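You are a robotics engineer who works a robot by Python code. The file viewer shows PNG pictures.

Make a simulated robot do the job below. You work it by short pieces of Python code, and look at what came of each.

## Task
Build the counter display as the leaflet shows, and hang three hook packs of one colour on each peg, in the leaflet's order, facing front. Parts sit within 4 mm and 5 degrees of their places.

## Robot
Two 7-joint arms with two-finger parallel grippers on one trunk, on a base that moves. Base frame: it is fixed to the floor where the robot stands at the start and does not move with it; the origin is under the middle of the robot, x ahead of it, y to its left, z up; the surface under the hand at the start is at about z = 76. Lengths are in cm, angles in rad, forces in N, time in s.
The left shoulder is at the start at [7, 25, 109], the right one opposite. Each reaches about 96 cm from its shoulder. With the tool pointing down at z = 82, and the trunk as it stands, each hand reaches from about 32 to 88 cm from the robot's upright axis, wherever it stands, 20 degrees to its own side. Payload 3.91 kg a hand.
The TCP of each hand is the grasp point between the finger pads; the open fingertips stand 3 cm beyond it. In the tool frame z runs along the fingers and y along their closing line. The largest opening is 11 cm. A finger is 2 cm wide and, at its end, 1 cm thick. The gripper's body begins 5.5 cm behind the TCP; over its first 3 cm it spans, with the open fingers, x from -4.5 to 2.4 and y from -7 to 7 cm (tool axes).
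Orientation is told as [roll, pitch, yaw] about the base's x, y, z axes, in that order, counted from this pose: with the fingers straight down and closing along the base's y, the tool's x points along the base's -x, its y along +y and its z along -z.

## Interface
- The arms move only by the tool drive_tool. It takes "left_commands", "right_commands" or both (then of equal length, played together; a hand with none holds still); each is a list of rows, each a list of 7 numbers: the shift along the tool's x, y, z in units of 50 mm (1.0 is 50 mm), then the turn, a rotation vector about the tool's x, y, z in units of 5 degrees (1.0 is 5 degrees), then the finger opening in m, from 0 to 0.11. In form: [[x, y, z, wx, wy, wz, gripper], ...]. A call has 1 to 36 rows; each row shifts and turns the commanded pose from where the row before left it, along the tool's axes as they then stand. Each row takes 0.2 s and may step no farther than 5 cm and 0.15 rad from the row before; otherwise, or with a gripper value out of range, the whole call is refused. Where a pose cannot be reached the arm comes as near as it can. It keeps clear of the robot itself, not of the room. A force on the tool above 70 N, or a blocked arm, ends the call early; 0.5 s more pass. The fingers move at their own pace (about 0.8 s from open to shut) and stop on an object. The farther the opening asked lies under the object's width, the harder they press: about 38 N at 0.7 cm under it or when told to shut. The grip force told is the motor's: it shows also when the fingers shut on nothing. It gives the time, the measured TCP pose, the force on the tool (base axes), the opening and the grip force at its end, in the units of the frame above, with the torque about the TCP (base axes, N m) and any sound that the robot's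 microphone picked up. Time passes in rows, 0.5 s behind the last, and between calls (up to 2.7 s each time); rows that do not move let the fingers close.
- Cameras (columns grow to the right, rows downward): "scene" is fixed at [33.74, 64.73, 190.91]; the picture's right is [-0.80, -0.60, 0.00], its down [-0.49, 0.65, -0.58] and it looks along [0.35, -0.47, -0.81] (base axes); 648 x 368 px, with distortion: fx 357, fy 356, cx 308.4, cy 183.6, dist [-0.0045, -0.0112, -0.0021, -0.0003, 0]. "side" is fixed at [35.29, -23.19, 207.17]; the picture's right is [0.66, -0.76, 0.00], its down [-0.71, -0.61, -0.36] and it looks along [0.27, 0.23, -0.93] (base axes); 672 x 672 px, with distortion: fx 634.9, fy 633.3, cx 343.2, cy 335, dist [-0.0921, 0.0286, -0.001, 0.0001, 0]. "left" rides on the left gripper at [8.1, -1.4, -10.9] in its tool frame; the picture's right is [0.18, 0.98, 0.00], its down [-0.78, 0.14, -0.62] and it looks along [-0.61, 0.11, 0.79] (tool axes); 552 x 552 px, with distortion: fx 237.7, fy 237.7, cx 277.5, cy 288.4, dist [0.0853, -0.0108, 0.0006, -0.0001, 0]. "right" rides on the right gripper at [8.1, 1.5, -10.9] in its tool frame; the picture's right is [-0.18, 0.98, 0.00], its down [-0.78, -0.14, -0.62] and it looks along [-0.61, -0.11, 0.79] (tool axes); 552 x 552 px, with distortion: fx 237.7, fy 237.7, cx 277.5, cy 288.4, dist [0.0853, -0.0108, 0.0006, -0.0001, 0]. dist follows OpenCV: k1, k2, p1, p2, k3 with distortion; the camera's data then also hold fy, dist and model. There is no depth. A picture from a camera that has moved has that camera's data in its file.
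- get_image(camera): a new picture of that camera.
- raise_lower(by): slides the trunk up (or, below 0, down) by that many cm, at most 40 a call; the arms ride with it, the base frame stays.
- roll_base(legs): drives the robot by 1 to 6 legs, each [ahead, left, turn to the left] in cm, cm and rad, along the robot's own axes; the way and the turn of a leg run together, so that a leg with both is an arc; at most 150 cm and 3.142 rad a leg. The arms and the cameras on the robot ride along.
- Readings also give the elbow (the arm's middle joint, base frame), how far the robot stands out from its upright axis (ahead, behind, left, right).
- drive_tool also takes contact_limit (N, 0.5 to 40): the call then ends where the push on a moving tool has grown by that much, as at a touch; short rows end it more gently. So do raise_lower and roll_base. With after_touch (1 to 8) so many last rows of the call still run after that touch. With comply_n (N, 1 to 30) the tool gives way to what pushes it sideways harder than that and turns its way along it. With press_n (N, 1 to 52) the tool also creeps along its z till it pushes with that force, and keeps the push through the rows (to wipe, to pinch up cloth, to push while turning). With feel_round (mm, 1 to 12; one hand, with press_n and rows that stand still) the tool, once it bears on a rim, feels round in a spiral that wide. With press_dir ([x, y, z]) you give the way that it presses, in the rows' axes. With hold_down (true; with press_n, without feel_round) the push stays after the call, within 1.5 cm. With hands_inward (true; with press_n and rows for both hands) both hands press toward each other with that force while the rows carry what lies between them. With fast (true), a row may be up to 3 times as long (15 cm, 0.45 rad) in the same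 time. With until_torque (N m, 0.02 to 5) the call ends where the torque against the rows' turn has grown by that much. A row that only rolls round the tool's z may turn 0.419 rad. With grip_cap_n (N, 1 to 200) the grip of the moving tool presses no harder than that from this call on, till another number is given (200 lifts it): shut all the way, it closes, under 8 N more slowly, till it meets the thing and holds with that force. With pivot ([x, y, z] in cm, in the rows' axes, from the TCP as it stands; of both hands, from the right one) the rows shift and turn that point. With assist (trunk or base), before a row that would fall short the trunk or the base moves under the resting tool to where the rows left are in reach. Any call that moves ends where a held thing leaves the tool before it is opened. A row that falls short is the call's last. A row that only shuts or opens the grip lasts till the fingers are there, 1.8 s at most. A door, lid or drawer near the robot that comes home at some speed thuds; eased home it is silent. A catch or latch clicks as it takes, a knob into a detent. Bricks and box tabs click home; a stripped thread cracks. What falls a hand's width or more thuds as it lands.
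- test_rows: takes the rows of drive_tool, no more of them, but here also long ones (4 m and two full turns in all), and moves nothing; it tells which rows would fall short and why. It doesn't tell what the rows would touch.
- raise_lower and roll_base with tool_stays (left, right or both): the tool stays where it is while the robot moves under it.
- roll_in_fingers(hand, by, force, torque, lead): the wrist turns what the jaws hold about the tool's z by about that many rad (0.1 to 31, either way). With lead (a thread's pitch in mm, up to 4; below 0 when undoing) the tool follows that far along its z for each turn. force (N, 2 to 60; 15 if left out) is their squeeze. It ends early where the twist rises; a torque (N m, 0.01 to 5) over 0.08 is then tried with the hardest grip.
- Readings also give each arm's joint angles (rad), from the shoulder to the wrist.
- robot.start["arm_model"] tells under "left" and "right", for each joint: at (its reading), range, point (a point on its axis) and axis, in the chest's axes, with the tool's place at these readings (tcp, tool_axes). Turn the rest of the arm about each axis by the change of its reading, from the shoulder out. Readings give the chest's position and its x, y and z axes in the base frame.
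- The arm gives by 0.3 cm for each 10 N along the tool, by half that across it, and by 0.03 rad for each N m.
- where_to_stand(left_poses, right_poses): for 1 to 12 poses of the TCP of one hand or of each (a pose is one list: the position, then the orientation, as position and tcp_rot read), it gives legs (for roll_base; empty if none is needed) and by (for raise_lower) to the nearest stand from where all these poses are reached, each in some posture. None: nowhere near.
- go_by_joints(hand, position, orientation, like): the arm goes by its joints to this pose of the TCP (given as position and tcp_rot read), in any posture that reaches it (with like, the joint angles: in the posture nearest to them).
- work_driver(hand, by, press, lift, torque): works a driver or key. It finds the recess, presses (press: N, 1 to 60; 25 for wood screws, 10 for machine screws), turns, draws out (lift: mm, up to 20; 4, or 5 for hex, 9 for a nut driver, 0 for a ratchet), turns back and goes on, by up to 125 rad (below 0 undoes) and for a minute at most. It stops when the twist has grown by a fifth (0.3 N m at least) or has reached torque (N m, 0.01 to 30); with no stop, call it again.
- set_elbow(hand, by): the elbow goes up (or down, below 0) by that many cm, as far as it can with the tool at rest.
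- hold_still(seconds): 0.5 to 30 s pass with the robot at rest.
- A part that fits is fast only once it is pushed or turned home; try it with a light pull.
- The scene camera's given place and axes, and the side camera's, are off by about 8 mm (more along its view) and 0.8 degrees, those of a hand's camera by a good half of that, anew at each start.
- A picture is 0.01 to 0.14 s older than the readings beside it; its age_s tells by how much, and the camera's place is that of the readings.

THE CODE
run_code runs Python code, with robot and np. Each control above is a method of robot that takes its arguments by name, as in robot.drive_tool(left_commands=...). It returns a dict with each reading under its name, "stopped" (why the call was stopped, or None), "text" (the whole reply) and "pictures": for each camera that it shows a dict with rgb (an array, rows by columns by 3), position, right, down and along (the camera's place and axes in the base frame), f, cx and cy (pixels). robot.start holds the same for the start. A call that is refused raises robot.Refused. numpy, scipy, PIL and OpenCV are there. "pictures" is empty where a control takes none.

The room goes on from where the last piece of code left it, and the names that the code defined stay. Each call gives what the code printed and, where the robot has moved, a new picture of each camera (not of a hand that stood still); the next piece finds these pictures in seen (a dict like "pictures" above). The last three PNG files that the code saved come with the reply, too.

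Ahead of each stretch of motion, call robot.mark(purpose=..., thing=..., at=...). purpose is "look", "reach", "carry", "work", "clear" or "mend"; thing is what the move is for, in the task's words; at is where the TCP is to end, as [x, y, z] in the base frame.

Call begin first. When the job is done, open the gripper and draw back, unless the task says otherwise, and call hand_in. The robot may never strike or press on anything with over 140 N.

Request:
begin()

```text
The code runs in /workdir/runs/start0.
t: 0.0
left_position: [48.33, 29.46, 101.64]
left_tcp_rot: [0.0, 0.001, 0.0]
left_contact_force: [-0.1, 0.0, 0.1]
left_torque: [-0.04, 0.01, -0.01]
left_finger_gap: 11.01
left_grip_force: 0.0
left_joint angles: [1.346, 0.99, -0.946, 2.07, 1.67, -2.011, 1.063]
left_elbow: [30.04, 57.46, 104.76]
right_position: [41.88, -6.21, 109.76]
right_tcp_rot: [0.0, 0.001, -0.001]
right_contact_force: [0.1, 0.2, -0.5]
right_torque: [0.03, 0.0, 0.04]
right_finger_gap: 11.01
right_grip_force: 0.0
right_joint angles: [1.644, 0.415, -1.068, 2.035, 1.888, -2.007, 1.707]
right_elbow: [44.13, -39.48, 112.61]
trunk travel left (down, up): [-52.5, 41.5]
robot x, y, heading: [0.3, 0.05, 0.0]
stands out: [53.9, 29.0, 66.0, 47.3]
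chest position: [0.36, 0.04, 109.05]
chest axes: [[1.0, 0.0, -0.0037], [0.0, 1.0, -0.0009], [0.0037, 0.0009, 1.0]]
at 0 s; pictures: scene, right, left, side
```

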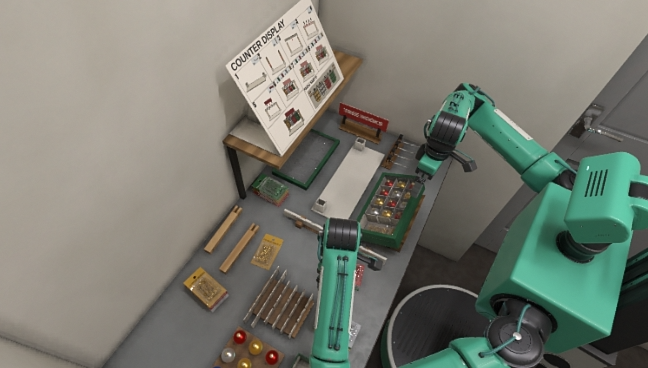

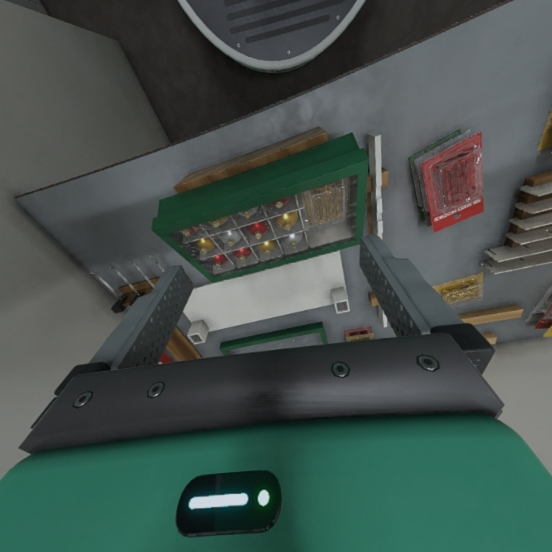

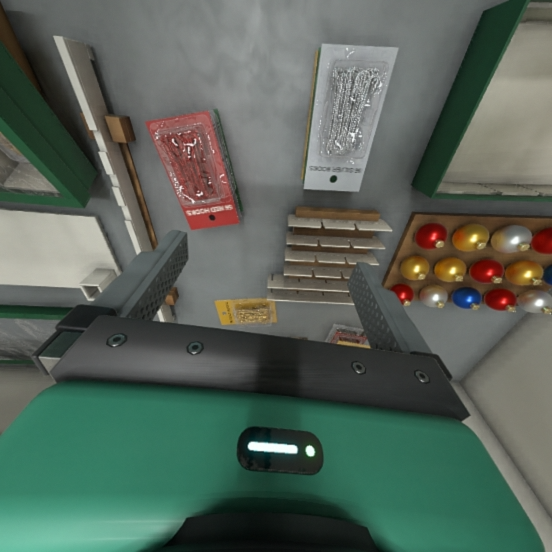

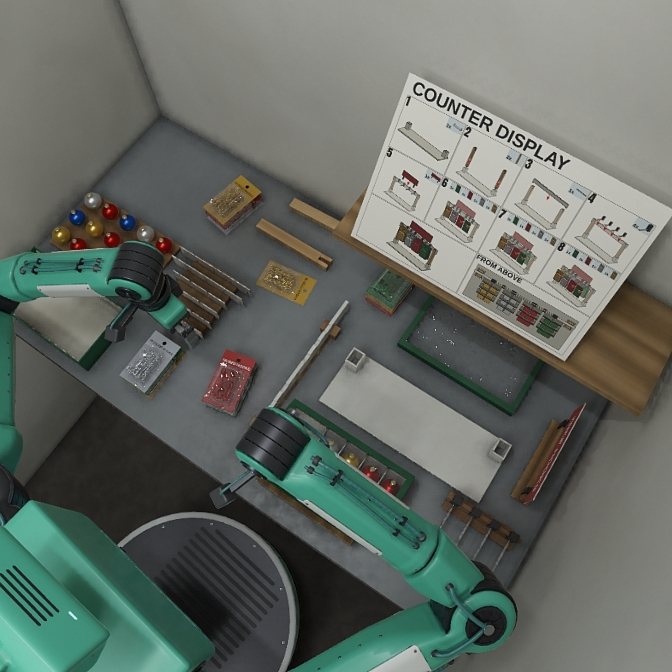

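```python
import numpy as np, cv2, json
from PIL import Image
print(robot.start.keys())
P=robot.start['pictures']
for k,v in P.items():
    print(k,{a:(b if a!='rgb' else b.shape) for a,b in v.items()})
print(robot.start['arm_model'])
def crop(im,x0,y0,x1,y1,s,name):
    c=im[y0:y1,x0:x1]
    c=cv2.resize(c,None,fx=s,fy=s,interpolation=cv2.INTER_CUBIC)
    Image.fromarray(c).save(name)
crop(P['side']['rgb'],340,60,672,370,4,'a.png')
crop(P['scene']['rgb'],210,0,360,160,7,'b.png')
```

```text
dict_keys(['stopped', 'text', 't', 'left_position', 'left_tcp_rot', 'left_contact_force', 'left_torque', 'left_finger_gap', 'left_grip_force', 'left_joint angles', 'left_elbow', 'right_position', 'right_tcp_rot', 'right_contact_force', 'right_torque', 'right_finger_gap', 'right_grip_force', 'right_joint angles', 'right_elbow', 'trunk travel left (down, up)', 'robot x, y, heading', 'stands out', 'chest position', 'chest axes', 'pictures', 'arm_model'])
scene {'position': array([ 33.74,  64.73, 190.91]), 'right': array([-0.8008, -0.5989,  0.    ]), 'down': array([-0.4858,  0.6496, -0.5849]), 'along': array([ 0.3503, -0.4684, -0.8111]), 'f': 357.0, 'cx': 308.4, 'cy': 183.6, 'fy': 356.0, 'dist': array([-0.0045, -0.0112, -0.0021, -0.0003,  0.    ]), 'model': 'radial', 'age_s': 0.119, 'rgb': (368, 648, 3)}
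right {'position': array([ 33.93,  -4.79, 120.72]), 'right': array([ 0.1787,  0.9839, -0.0021]), 'down': array([ 0.7761, -0.1396,  0.615 ]), 'along': array([ 0.6048, -0.1115, -0.7886]), 'f': 237.7, 'cx': 277.5, 'cy': 288.4, 'fy': 237.7, 'dist': array([ 0.0853, -0.0108,  0.0006, -0.0001,  0.    ]), 'model': 'radial', 'age_s': 0.112, 'rgb': (552, 552, 3)}
left {'position': array([ 40.19,  27.93, 112.54]), 'right': array([-0.178 ,  0.9841, -0.0023]), 'down': array([0.7764, 0.1419, 0.6141]), 'along': array([ 0.6046,  0.1075, -0.7892]), 'f': 237.7, 'cx': 277.5, 'cy': 288.4, 'fy': 237.7, 'dist': array([ 0.0853, -0.0108,  0.0006, -0.0001,  0.    ]), 'model': 'radial', 'age_s': 0.109, 'rgb': (552, 552, 3)}
side {'position': array([ 35.29, -23.19, 207.17]), 'right': array([ 0.6552, -0.7554,  0.    ]), 'down': array([-0.7053, -0.6117, -0.3584]), 'along': array([ 0.2707,  0.2348, -0.9336]), 'f': 634.9, 'cx': 343.2, 'cy': 335.0, 'fy': 633.3, 'dist': array([-0.0921,  0.0286, -0.001 ,  0.0001,  0.    ]), 'model': 'radial', 'age_s': 0.121, 'rgb': (672, 672, 3)}
{'left': {'at': [1.34652, 0.9889, -0.94649, 2.06909, 1.67098, -2.01027, 1.0636], 'range': [[-1.15192, 2.96706], [-0.40143, 2.56563], [-2.56563, 2.56563], [0.03491, 2.51327], [-2.86234, 2.86234], [-2.00713, 2.00713], [-3.00197, 3.00197]], 'point': [[6.6, 17.34, 0.07], [6.6, 24.9, 0.08], [13.03, 34.93, -1.35], [29.63, 57.43, -3.86], [36.5, 49.1, 1.4], [47.49, 29.19, 12.15], [47.53, 29.19, 6.65]], 'axis': [[0.0, -1.0, -0.0009], [0.2189, -0.0009, 0.9758], [-0.5363, -0.8355, 0.1196], [0.2989, -0.3205, -0.8989], [-0.437, 0.7914, -0.4275], [-0.874, -0.4859, -0.0061], [-0.0064, -0.0011, 1.0]], 'slides': [False, False, False, False, False, False, False], 'tcp': [47.61, 29.21, -6.85], 'tool_axes': [[-1.0, -0.0002, -0.0064], [-0.0002, 1.0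, 0.0011], [0.0064, 0.0011, -1.0]]}, 'right': {'at': [1.64375, 0.41574, -1.06832, 2.03453, 1.8888, -2.00765, 1.70658], 'range': [[-1.15192, 2.96706], [-0.40143, 2.56563], [-2.56563, 2.56563], [0.03491, 2.51327], [-2.86234, 2.86234], [-2.00713, 2.00713], [-3.00197, 3.00197]], 'point': [[6.6, -17.54, 0.04], [6.6, -25.1, 0.04], [17.54, -29.94, 0.87], [43.72, -39.65, 3.84], [44.15, -29.03, 9.43], [40.99, -6.45, 20.07], [41.03, -6.45, 14.57]], 'axis': [[0.0, -1.0, -0.0009], [0.0765, 0.0009, -0.9971], [0.9122, -0.4039, 0.0697], [-0.261, -0.4413, 0.8586], [-0.1253, 0.8974, 0.4231], [0.9908, 0.1353, 0.0065], [0.0065, 0.0009, -1.0]], 'slides': [False, False, False, False, False, False, False], 'tcp': [41.12, -6.44, 1.07], 'tool_axes': [[-1.0, 0.0, -0.0065], [0.0, 1.0, 0.0009], [0.0065, 0.0009, -1.0]]}}
at 0 s; pictures: a.png, b.png
```

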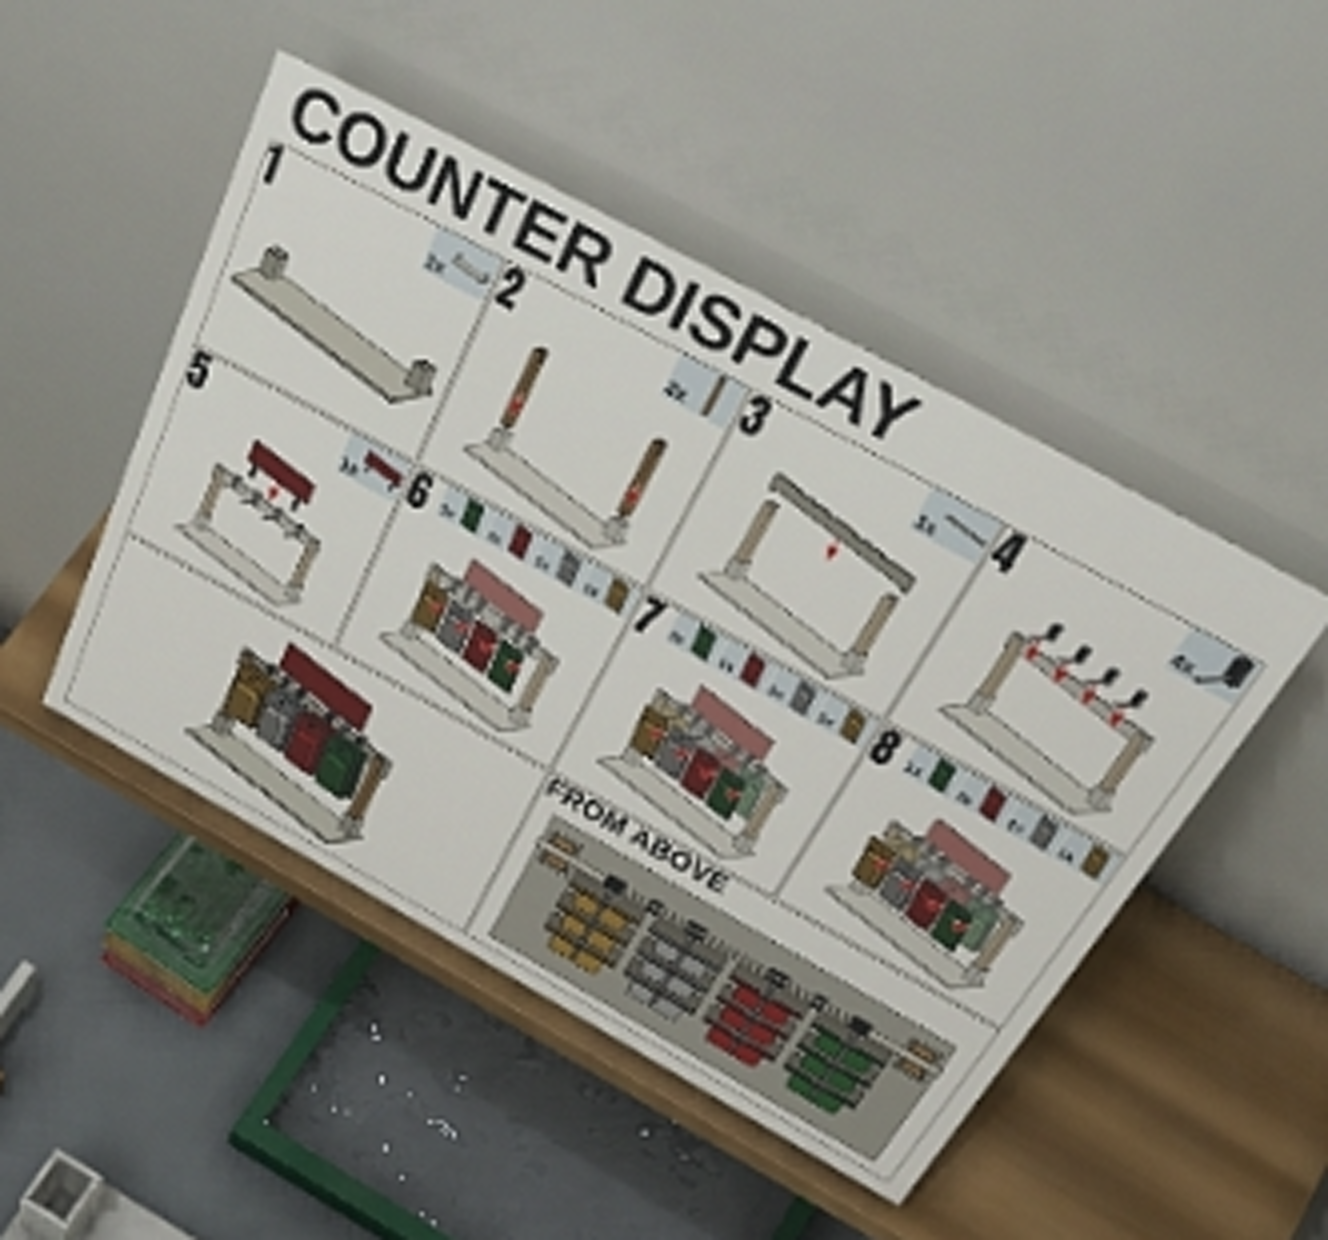

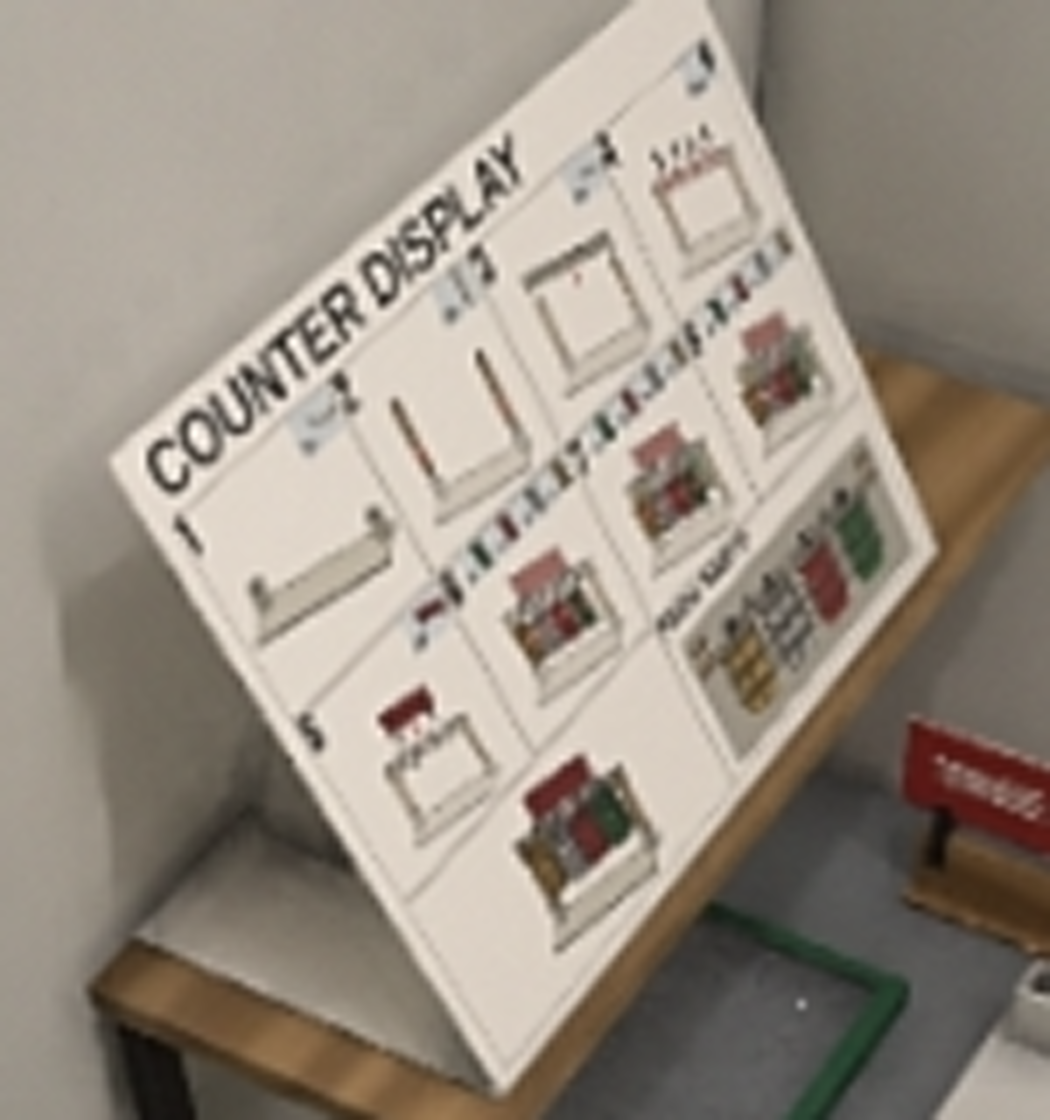

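```python
def grab(cam,n=1):
    ims=[]
    for i in range(n):
        r=robot.get_image(camera=cam)
        p=r['pictures'][cam]
        ims.append(p['rgb'].astype(np.float32))
    p=dict(p); p['rgb']=np.clip(np.mean(ims,0)+0.5,0,255).astype(np.uint8)
    return p
S0=grab('side',8); C0=grab('scene',8); L0=grab('left',4); R0=grab('right',4)
src=np.float32([[340+277/4,60+50/4],[340+1335/4,60+597/4],[340+902/4,60+1203/4],[340+43/4,60+703/4]])
W,H=1600,1130
M=cv2.getPerspectiveTransform(src-0.375,np.float32([[0,0],[W,0],[W,H],[0,H]]))
Image.fromarray(cv2.warpPerspective(S0['rgb'],M,(W,H),flags=cv2.INTER_LANCZOS4)).save('a.png')
crop(S0['rgb'],20,160,360,440,4,'b.png')
crop(S0['rgb'],240,260,620,600,4,'c.png')
```

```text
at 0 s; pictures: a.png, b.png, c.png
```

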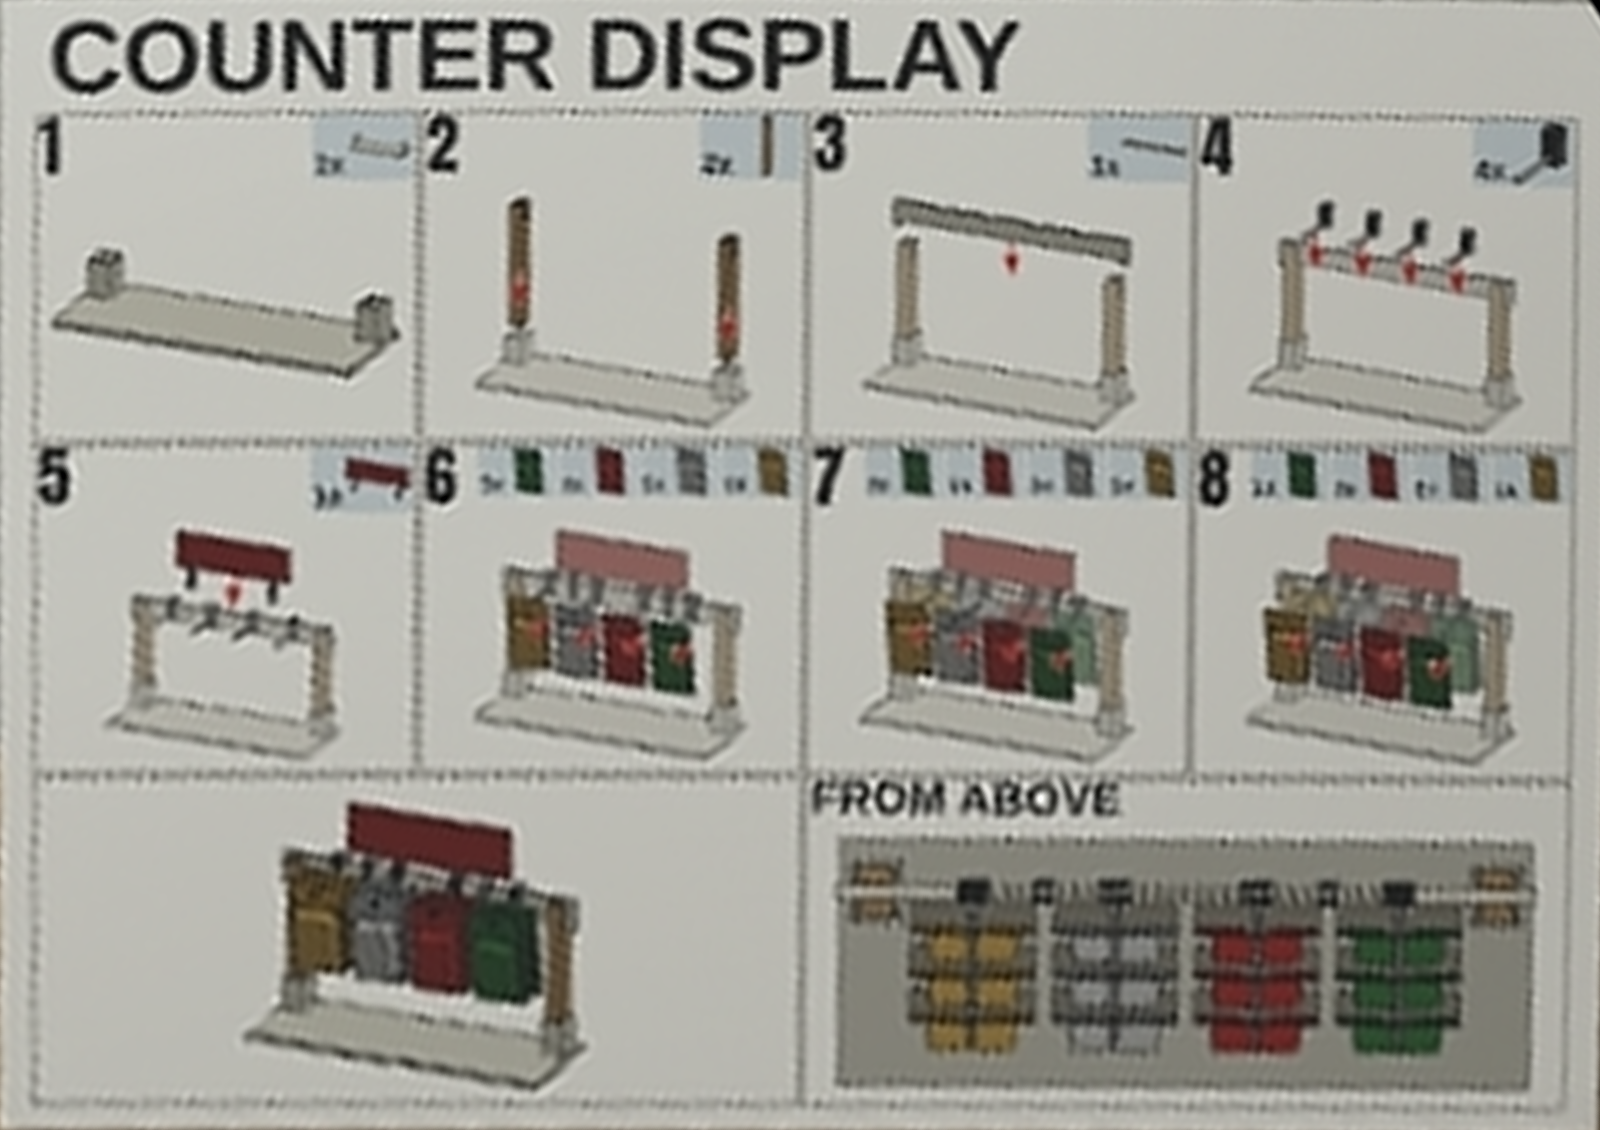

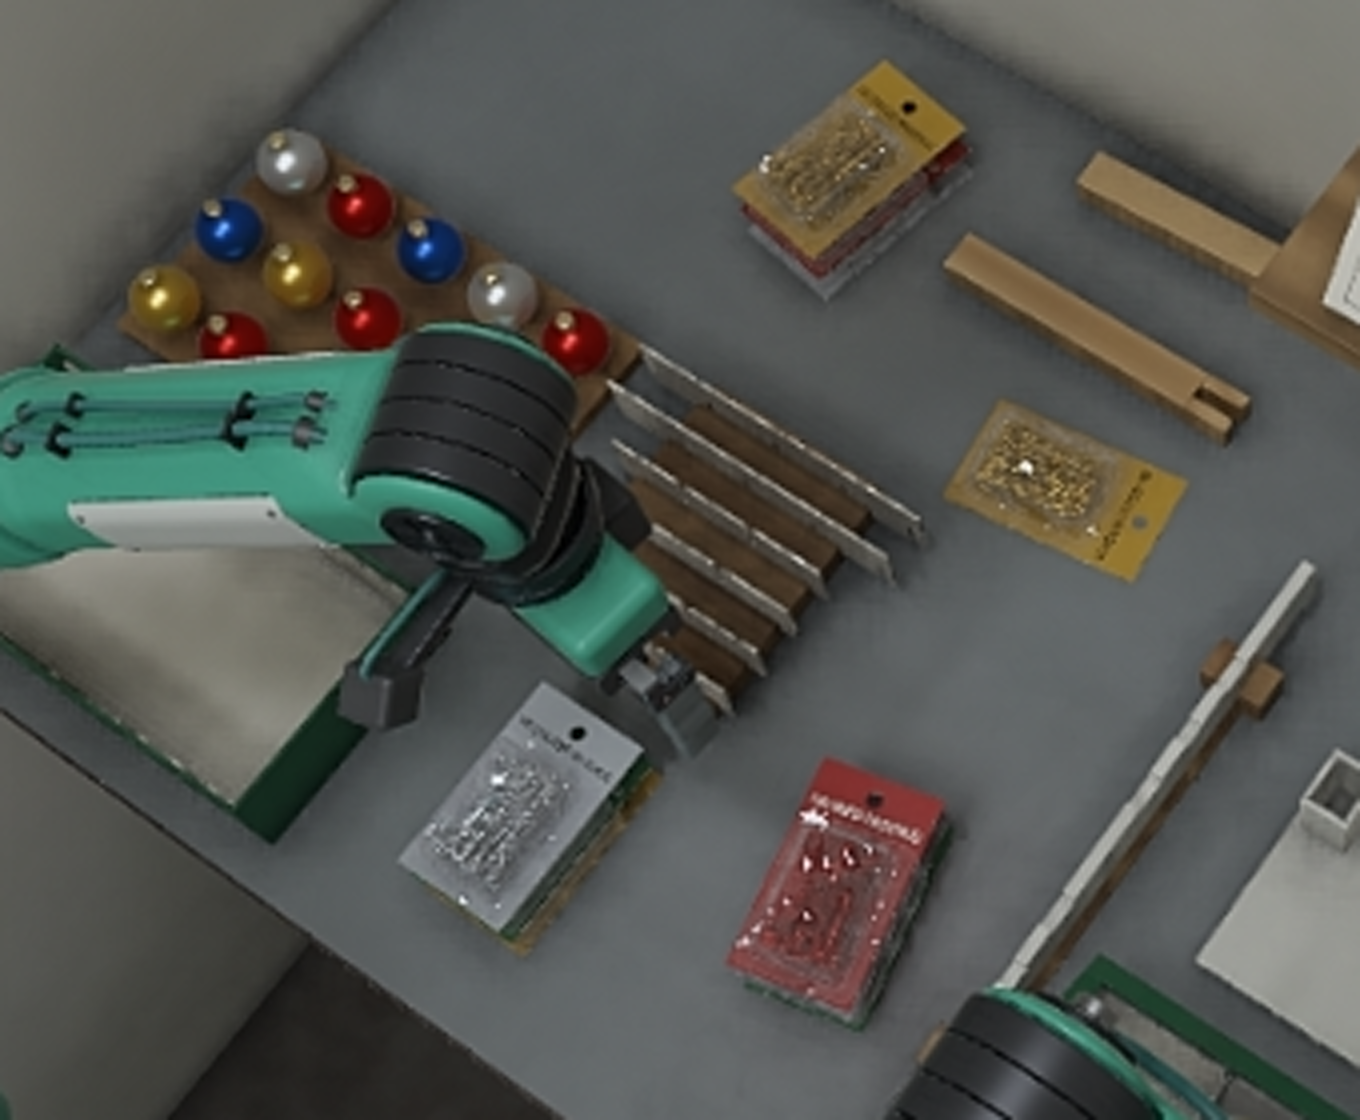

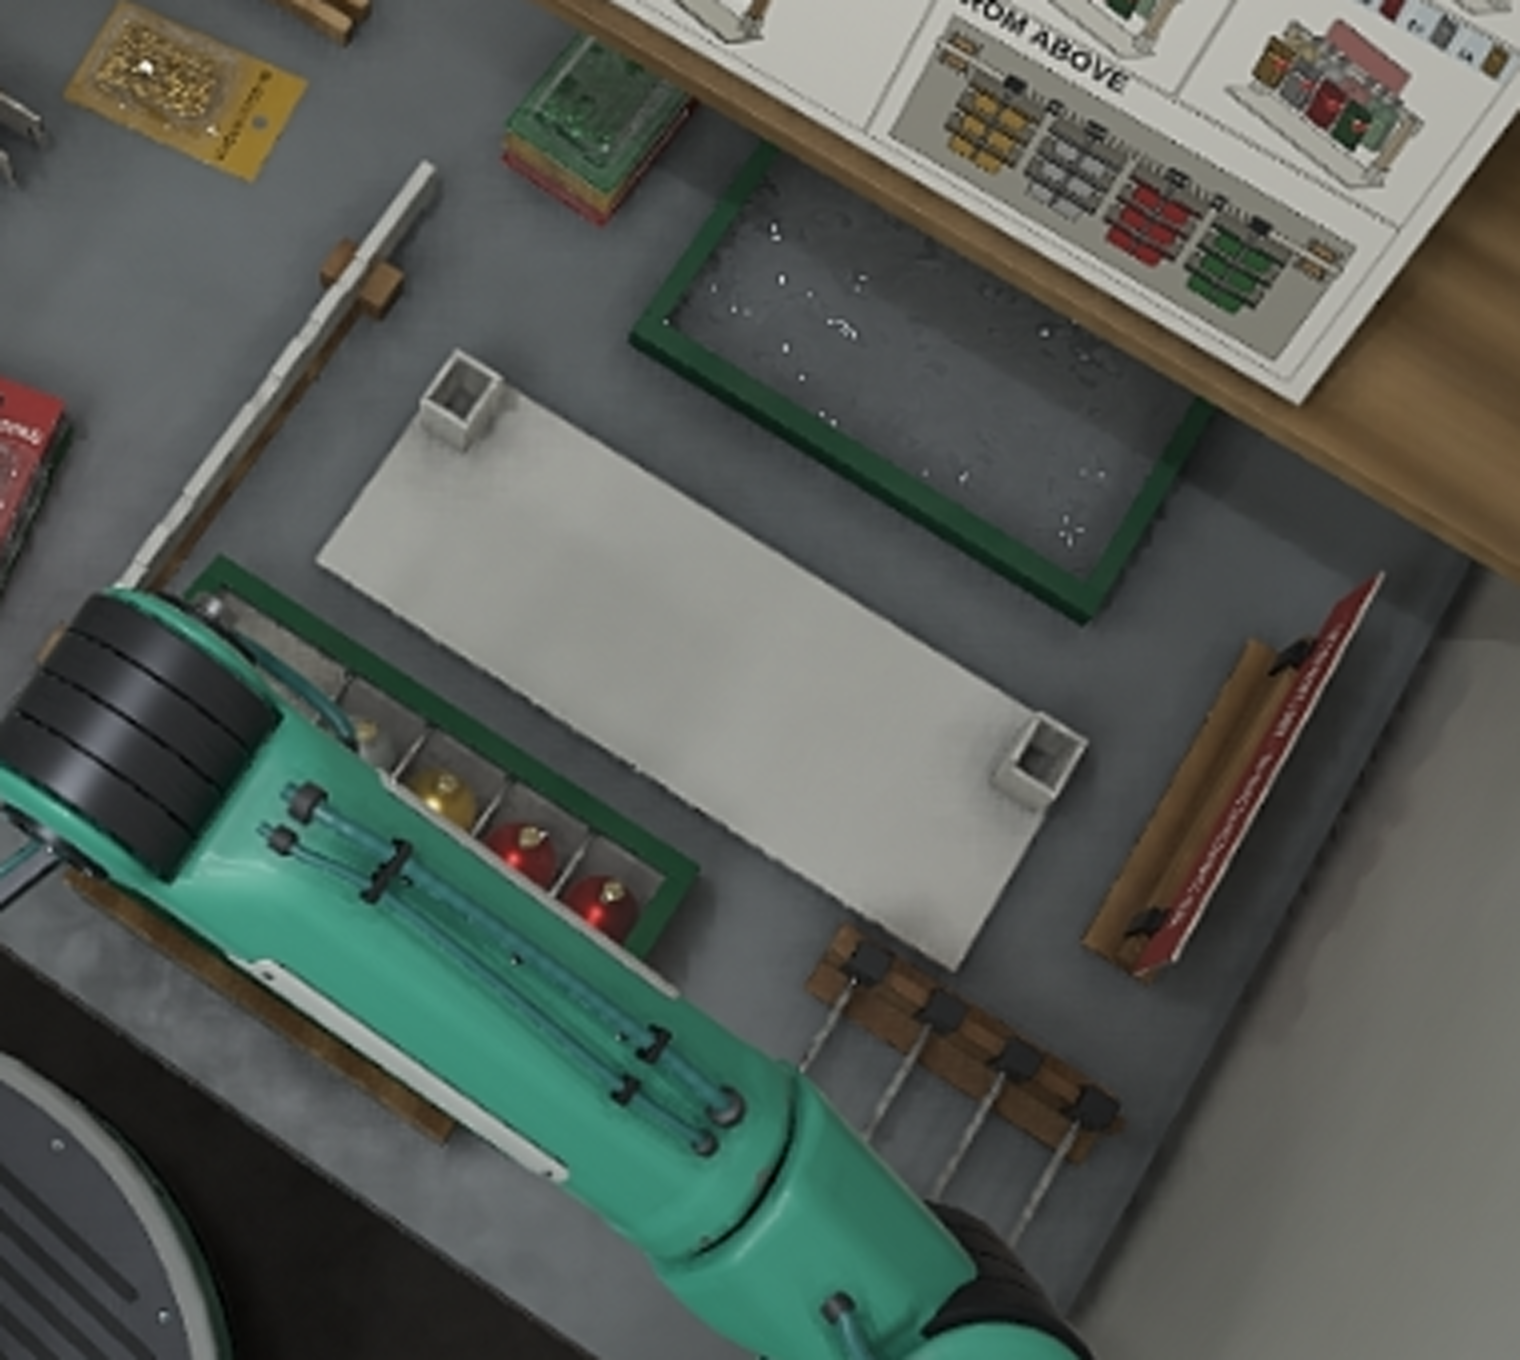

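```python
from scipy.spatial.transform import Rotation as Rot
def K_of(p): return np.array([[p['f'],0,p['cx']],[0,p.get('fy',p['f']),p['cy']],[0,0,1.]])
def Rc(p):
    R=np.array([p['right'],p['down'],p['along']],float)
    u,s,vt=np.linalg.svd(R); return u@vt
def proj(p,X):
    X=np.asarray(X,float); sh=X.shape[:-1]
    c=(X.reshape(-1,3)-p['position'])@Rc(p).T
    x=c[:,0]/c[:,2]; y=c[:,1]/c[:,2]
    k1,k2,p1,p2,k3=p['dist']; r2=x*x+y*y
    g=1+k1*r2+k2*r2*r2+k3*r2**3
    xd=x*g+2*p1*x*y+p2*(r2+2*x*x); yd=y*g+p1*(r2+2*y*y)+2*p2*x*y
    uv=np.stack([p['f']*xd+p['cx'],p.get('fy',p['f'])*yd+p['cy']],1)
    uv[(c[:,2]<=0)|(r2>3.5)]=-1e4
    return uv.reshape(sh+(2,))
def ray(p,uv):
    n=cv2.undistortPointsIter(np.array([[uv]],float),K_of(p),np.array(p['dist'],float),None,None,(cv2.TERM_CRITERIA_COUNT|cv2.TERM_CRITERIA_EPS,50,1e-9))[0,0]
    d=Rc(p).T@np.array([n[0],n[1],1.]); return d/np.linalg.norm(d)
def onz(p,uv,z):
    d=ray(p,uv); return p['position']+d*(z-p['position'][2])/d[2]
def onplane(p,uv,o,n):
    d=ray(p,uv); n=np.array(n,float); return p['position']+d*((np.array(o)-p['position'])@n)/(d@n)
def tri(obs):
    A=np.zeros((3,3)); b=np.zeros(3)
    for p,uv in obs:
        d=ray(p,uv); Mx=np.eye(3)-np.outer(d,d); A+=Mx; b+=Mx@p['position']
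    X=np.linalg.solve(A,b)
    return X,[np.round(proj(p,X)-uv,1) for p,uv in obs]
def ortho(p,x0,x1,y0,y1,z,s,name=None,grid=5,gain=1.0):
    # picture up = +x, picture left = +y
    xs=x1-(np.arange(int((x1-x0)*s)))/s; ys=y1-(np.arange(int((y1-y0)*s)))/s
    Y,X=np.meshgrid(ys,xs)
    uv=proj(p,np.stack([X,Y,np.full_like(X,z)],-1)).astype(np.float32)
    im=cv2.remap(p['rgb'],uv[...,0],uv[...,1],cv2.INTER_CUBIC)
    im=np.clip(im*float(gain),0,255).astype(np.uint8)
    if grid:
        for x in np.arange(np.ceil(x0/grid)*grid,x1+1e-6,grid):
            r=int(round((x1-x)*s)); cv2.putText(im,'%g'%x,(2,r-2),0,0.45,(255,255,0),1)
            for y in np.arange(np.ceil(y0/grid)*grid,y1+1e-6,grid):
                cv2.drawMarker(im,(int(round((y1-y)*s)),r),(0,255,255),cv2.MARKER_CROSS,5,1)
        for y in np.arange(np.ceil(y0/grid)*grid,y1+1e-6,grid):
            cv2.putText(im,'%g'%y,(int(round((y1-y)*s))+2,12),0,0.45,(255,255,0),1)
    if name: Image.fromarray(im).save(name)
    return im
ortho(S0,25,105,-55,85,76,12,'a.png',gain=1.3)
ortho(C0,25,105,-55,85,76,12,'b.png',gain=1.3)
crop(L0['rgb'],0,0,552,380,3,'c.png')
```

```text
at 0 s; pictures: a.png, b.png, c.png
```

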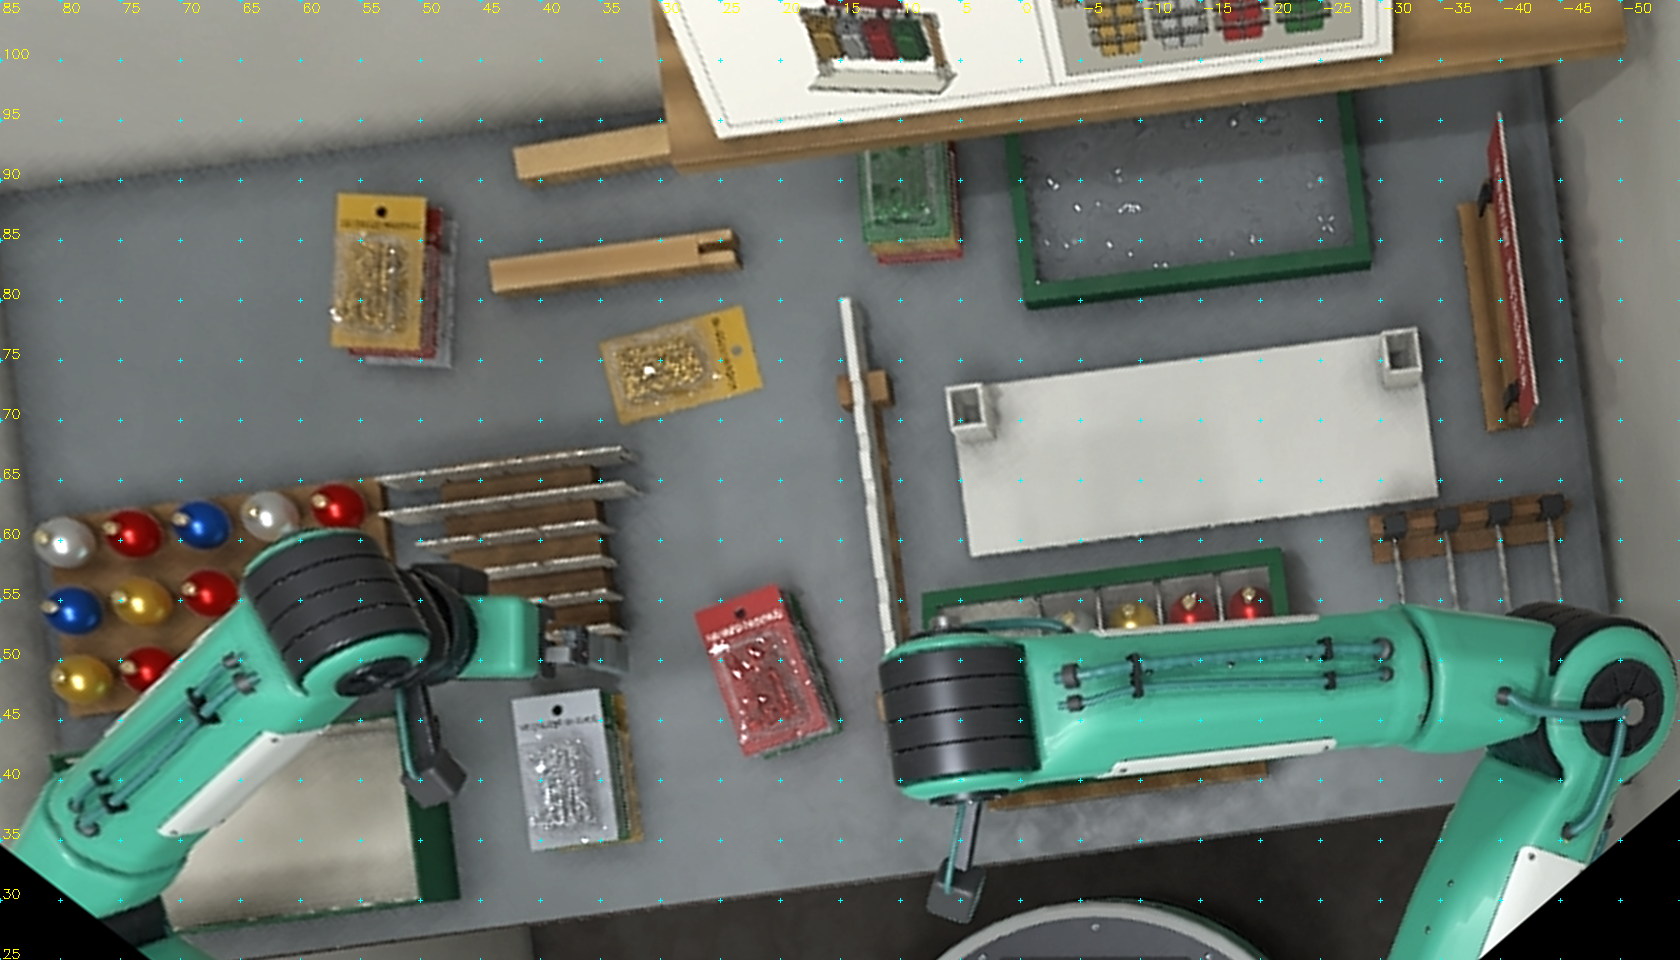

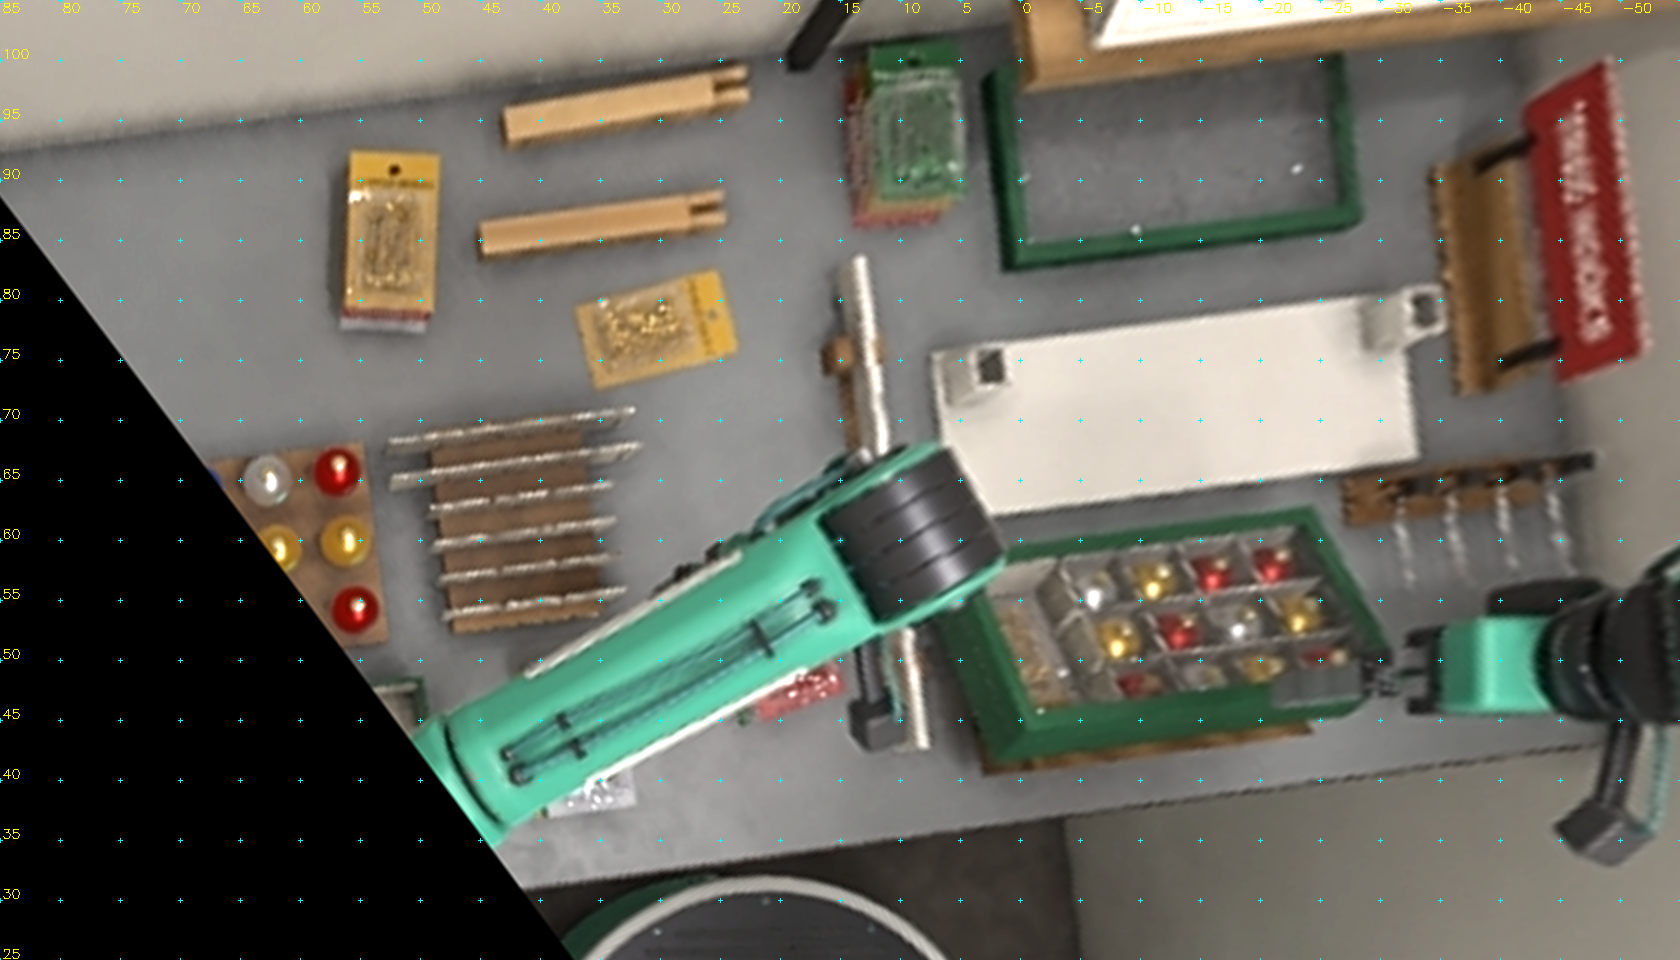

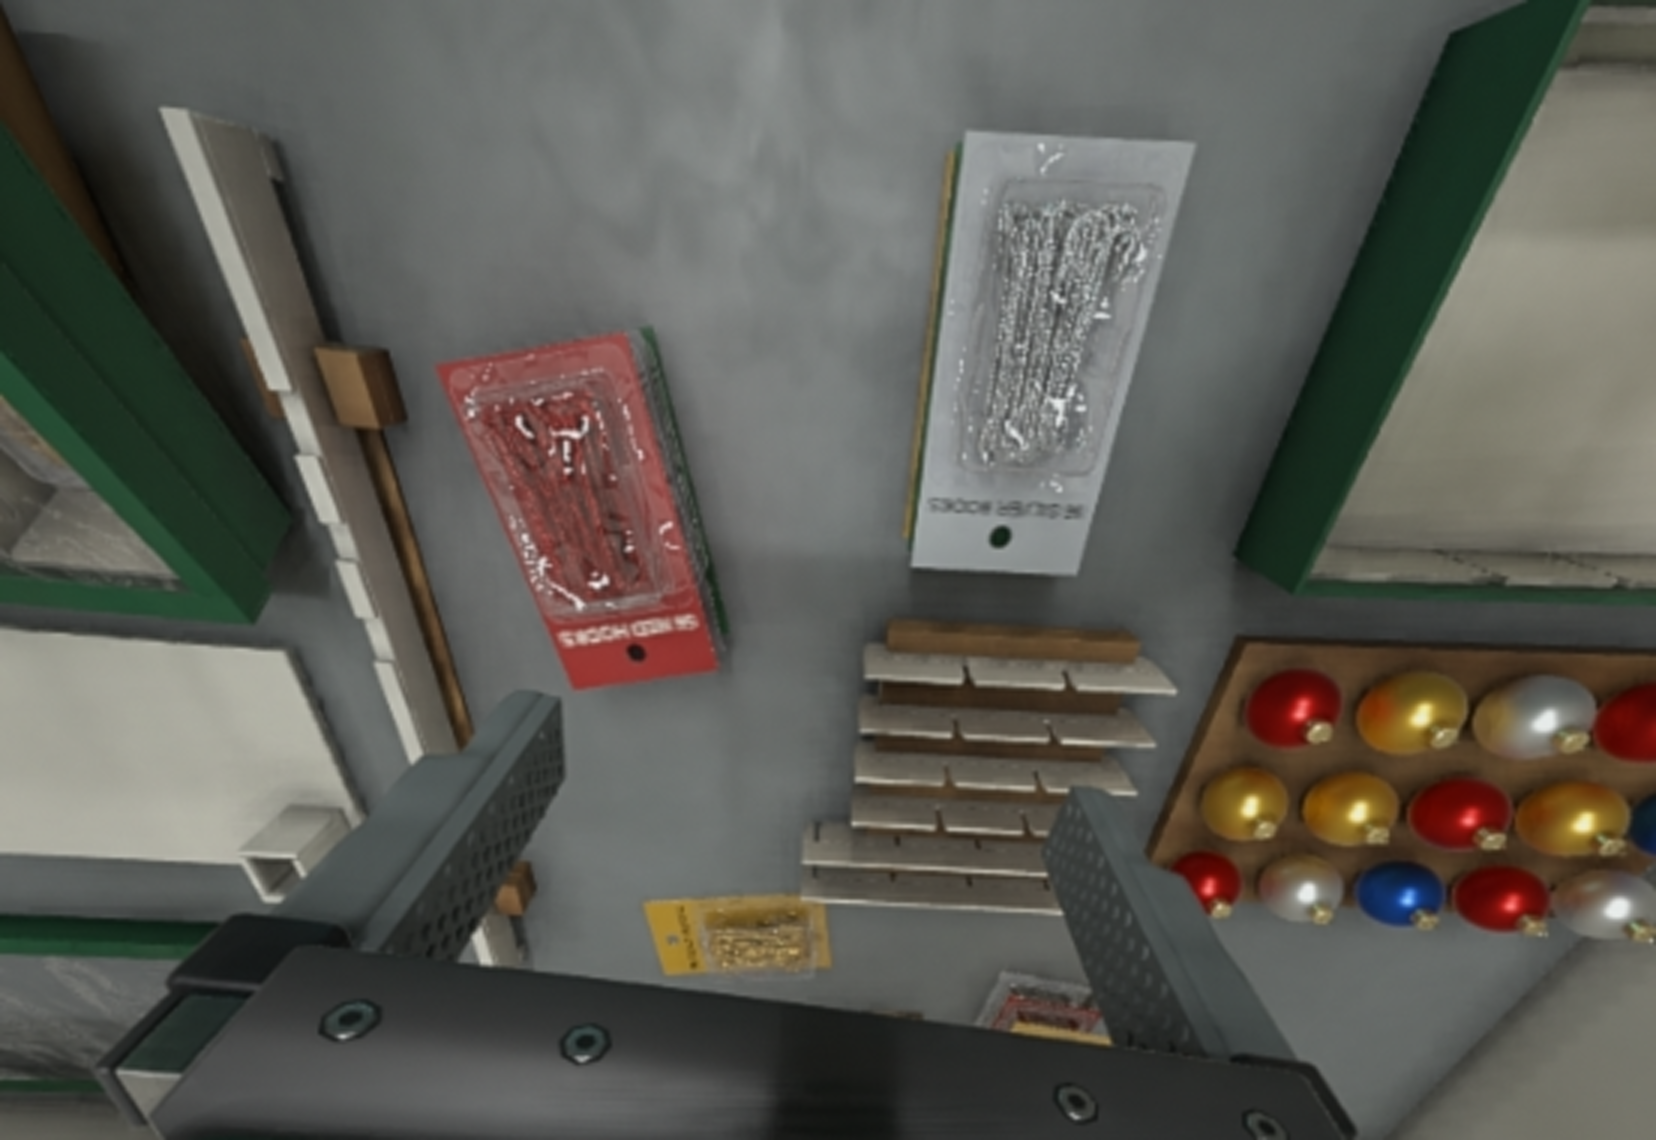

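```python
def zoom(p,x0,y0,x1,y1,s,name=None,step=10,gain=1.0,pts=None,gamma=1.0,lines=None):
    im=p['rgb'] if isinstance(p,dict) else p
    # pixel centre (u,v) maps to ((u-x0)*s,(v-y0)*s)
    Mx=np.float32([[s,0,-x0*s],[0,s,-y0*s]])
    c=cv2.warpAffine(im,Mx,(int((x1-x0)*s),int((y1-y0)*s)),flags=cv2.INTER_CUBIC)
    c=np.clip(255*(c/255.*gain)**gamma,0,255).astype(np.uint8)
    if step:
        for u in range(int(np.ceil(x0/step)*step),int(x1),step):
            cv2.line(c,(int((u-x0)*s),0),(int((u-x0)*s),6),(255,255,0),1); cv2.putText(c,str(u),(int((u-x0)*s)-10,18),0,0.38,(255,255,0),1)
        for v in range(int(np.ceil(y0/step)*step),int(y1),step):
            cv2.line(c,(0,int((v-y0)*s)),(6,int((v-y0)*s)),(255,255,0),1); cv2.putText(c,str(v),(8,int((v-y0)*s)+4),0,0.38,(255,255,0),1)
    if pts is not None:
        for q in np.asarray(pts).reshape(-1,2):
            cv2.drawMarker(c,(int(round((q[0]-x0)*s)),int(round((q[1]-y0)*s))),(255,0,255),cv2.MARKER_CROSS,9,1)
    if lines is not None:
        for l in lines:
            l=np.asarray(l); 
            if np.abs(l).max()>5000: continue
            cv2.polylines(c,[np.round((l-[x0,y0])*s*16).astype(np.int32)],False,(0,255,255),1,cv2.LINE_AA,4)
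    if name: Image.fromarray(c).save(name)
    return c
zoom(R0,60,100,552,380,3.4,'a.png',step=20,gain=1.3)
zoom(C0,170,40,450,368,4,'b.png',step=20,gain=1.2)
zoom(L0,30,20,260,340,4,'c.png',step=20,gain=1.3)
```

```text
at 0 s; pictures: a.png, b.png, c.png
```

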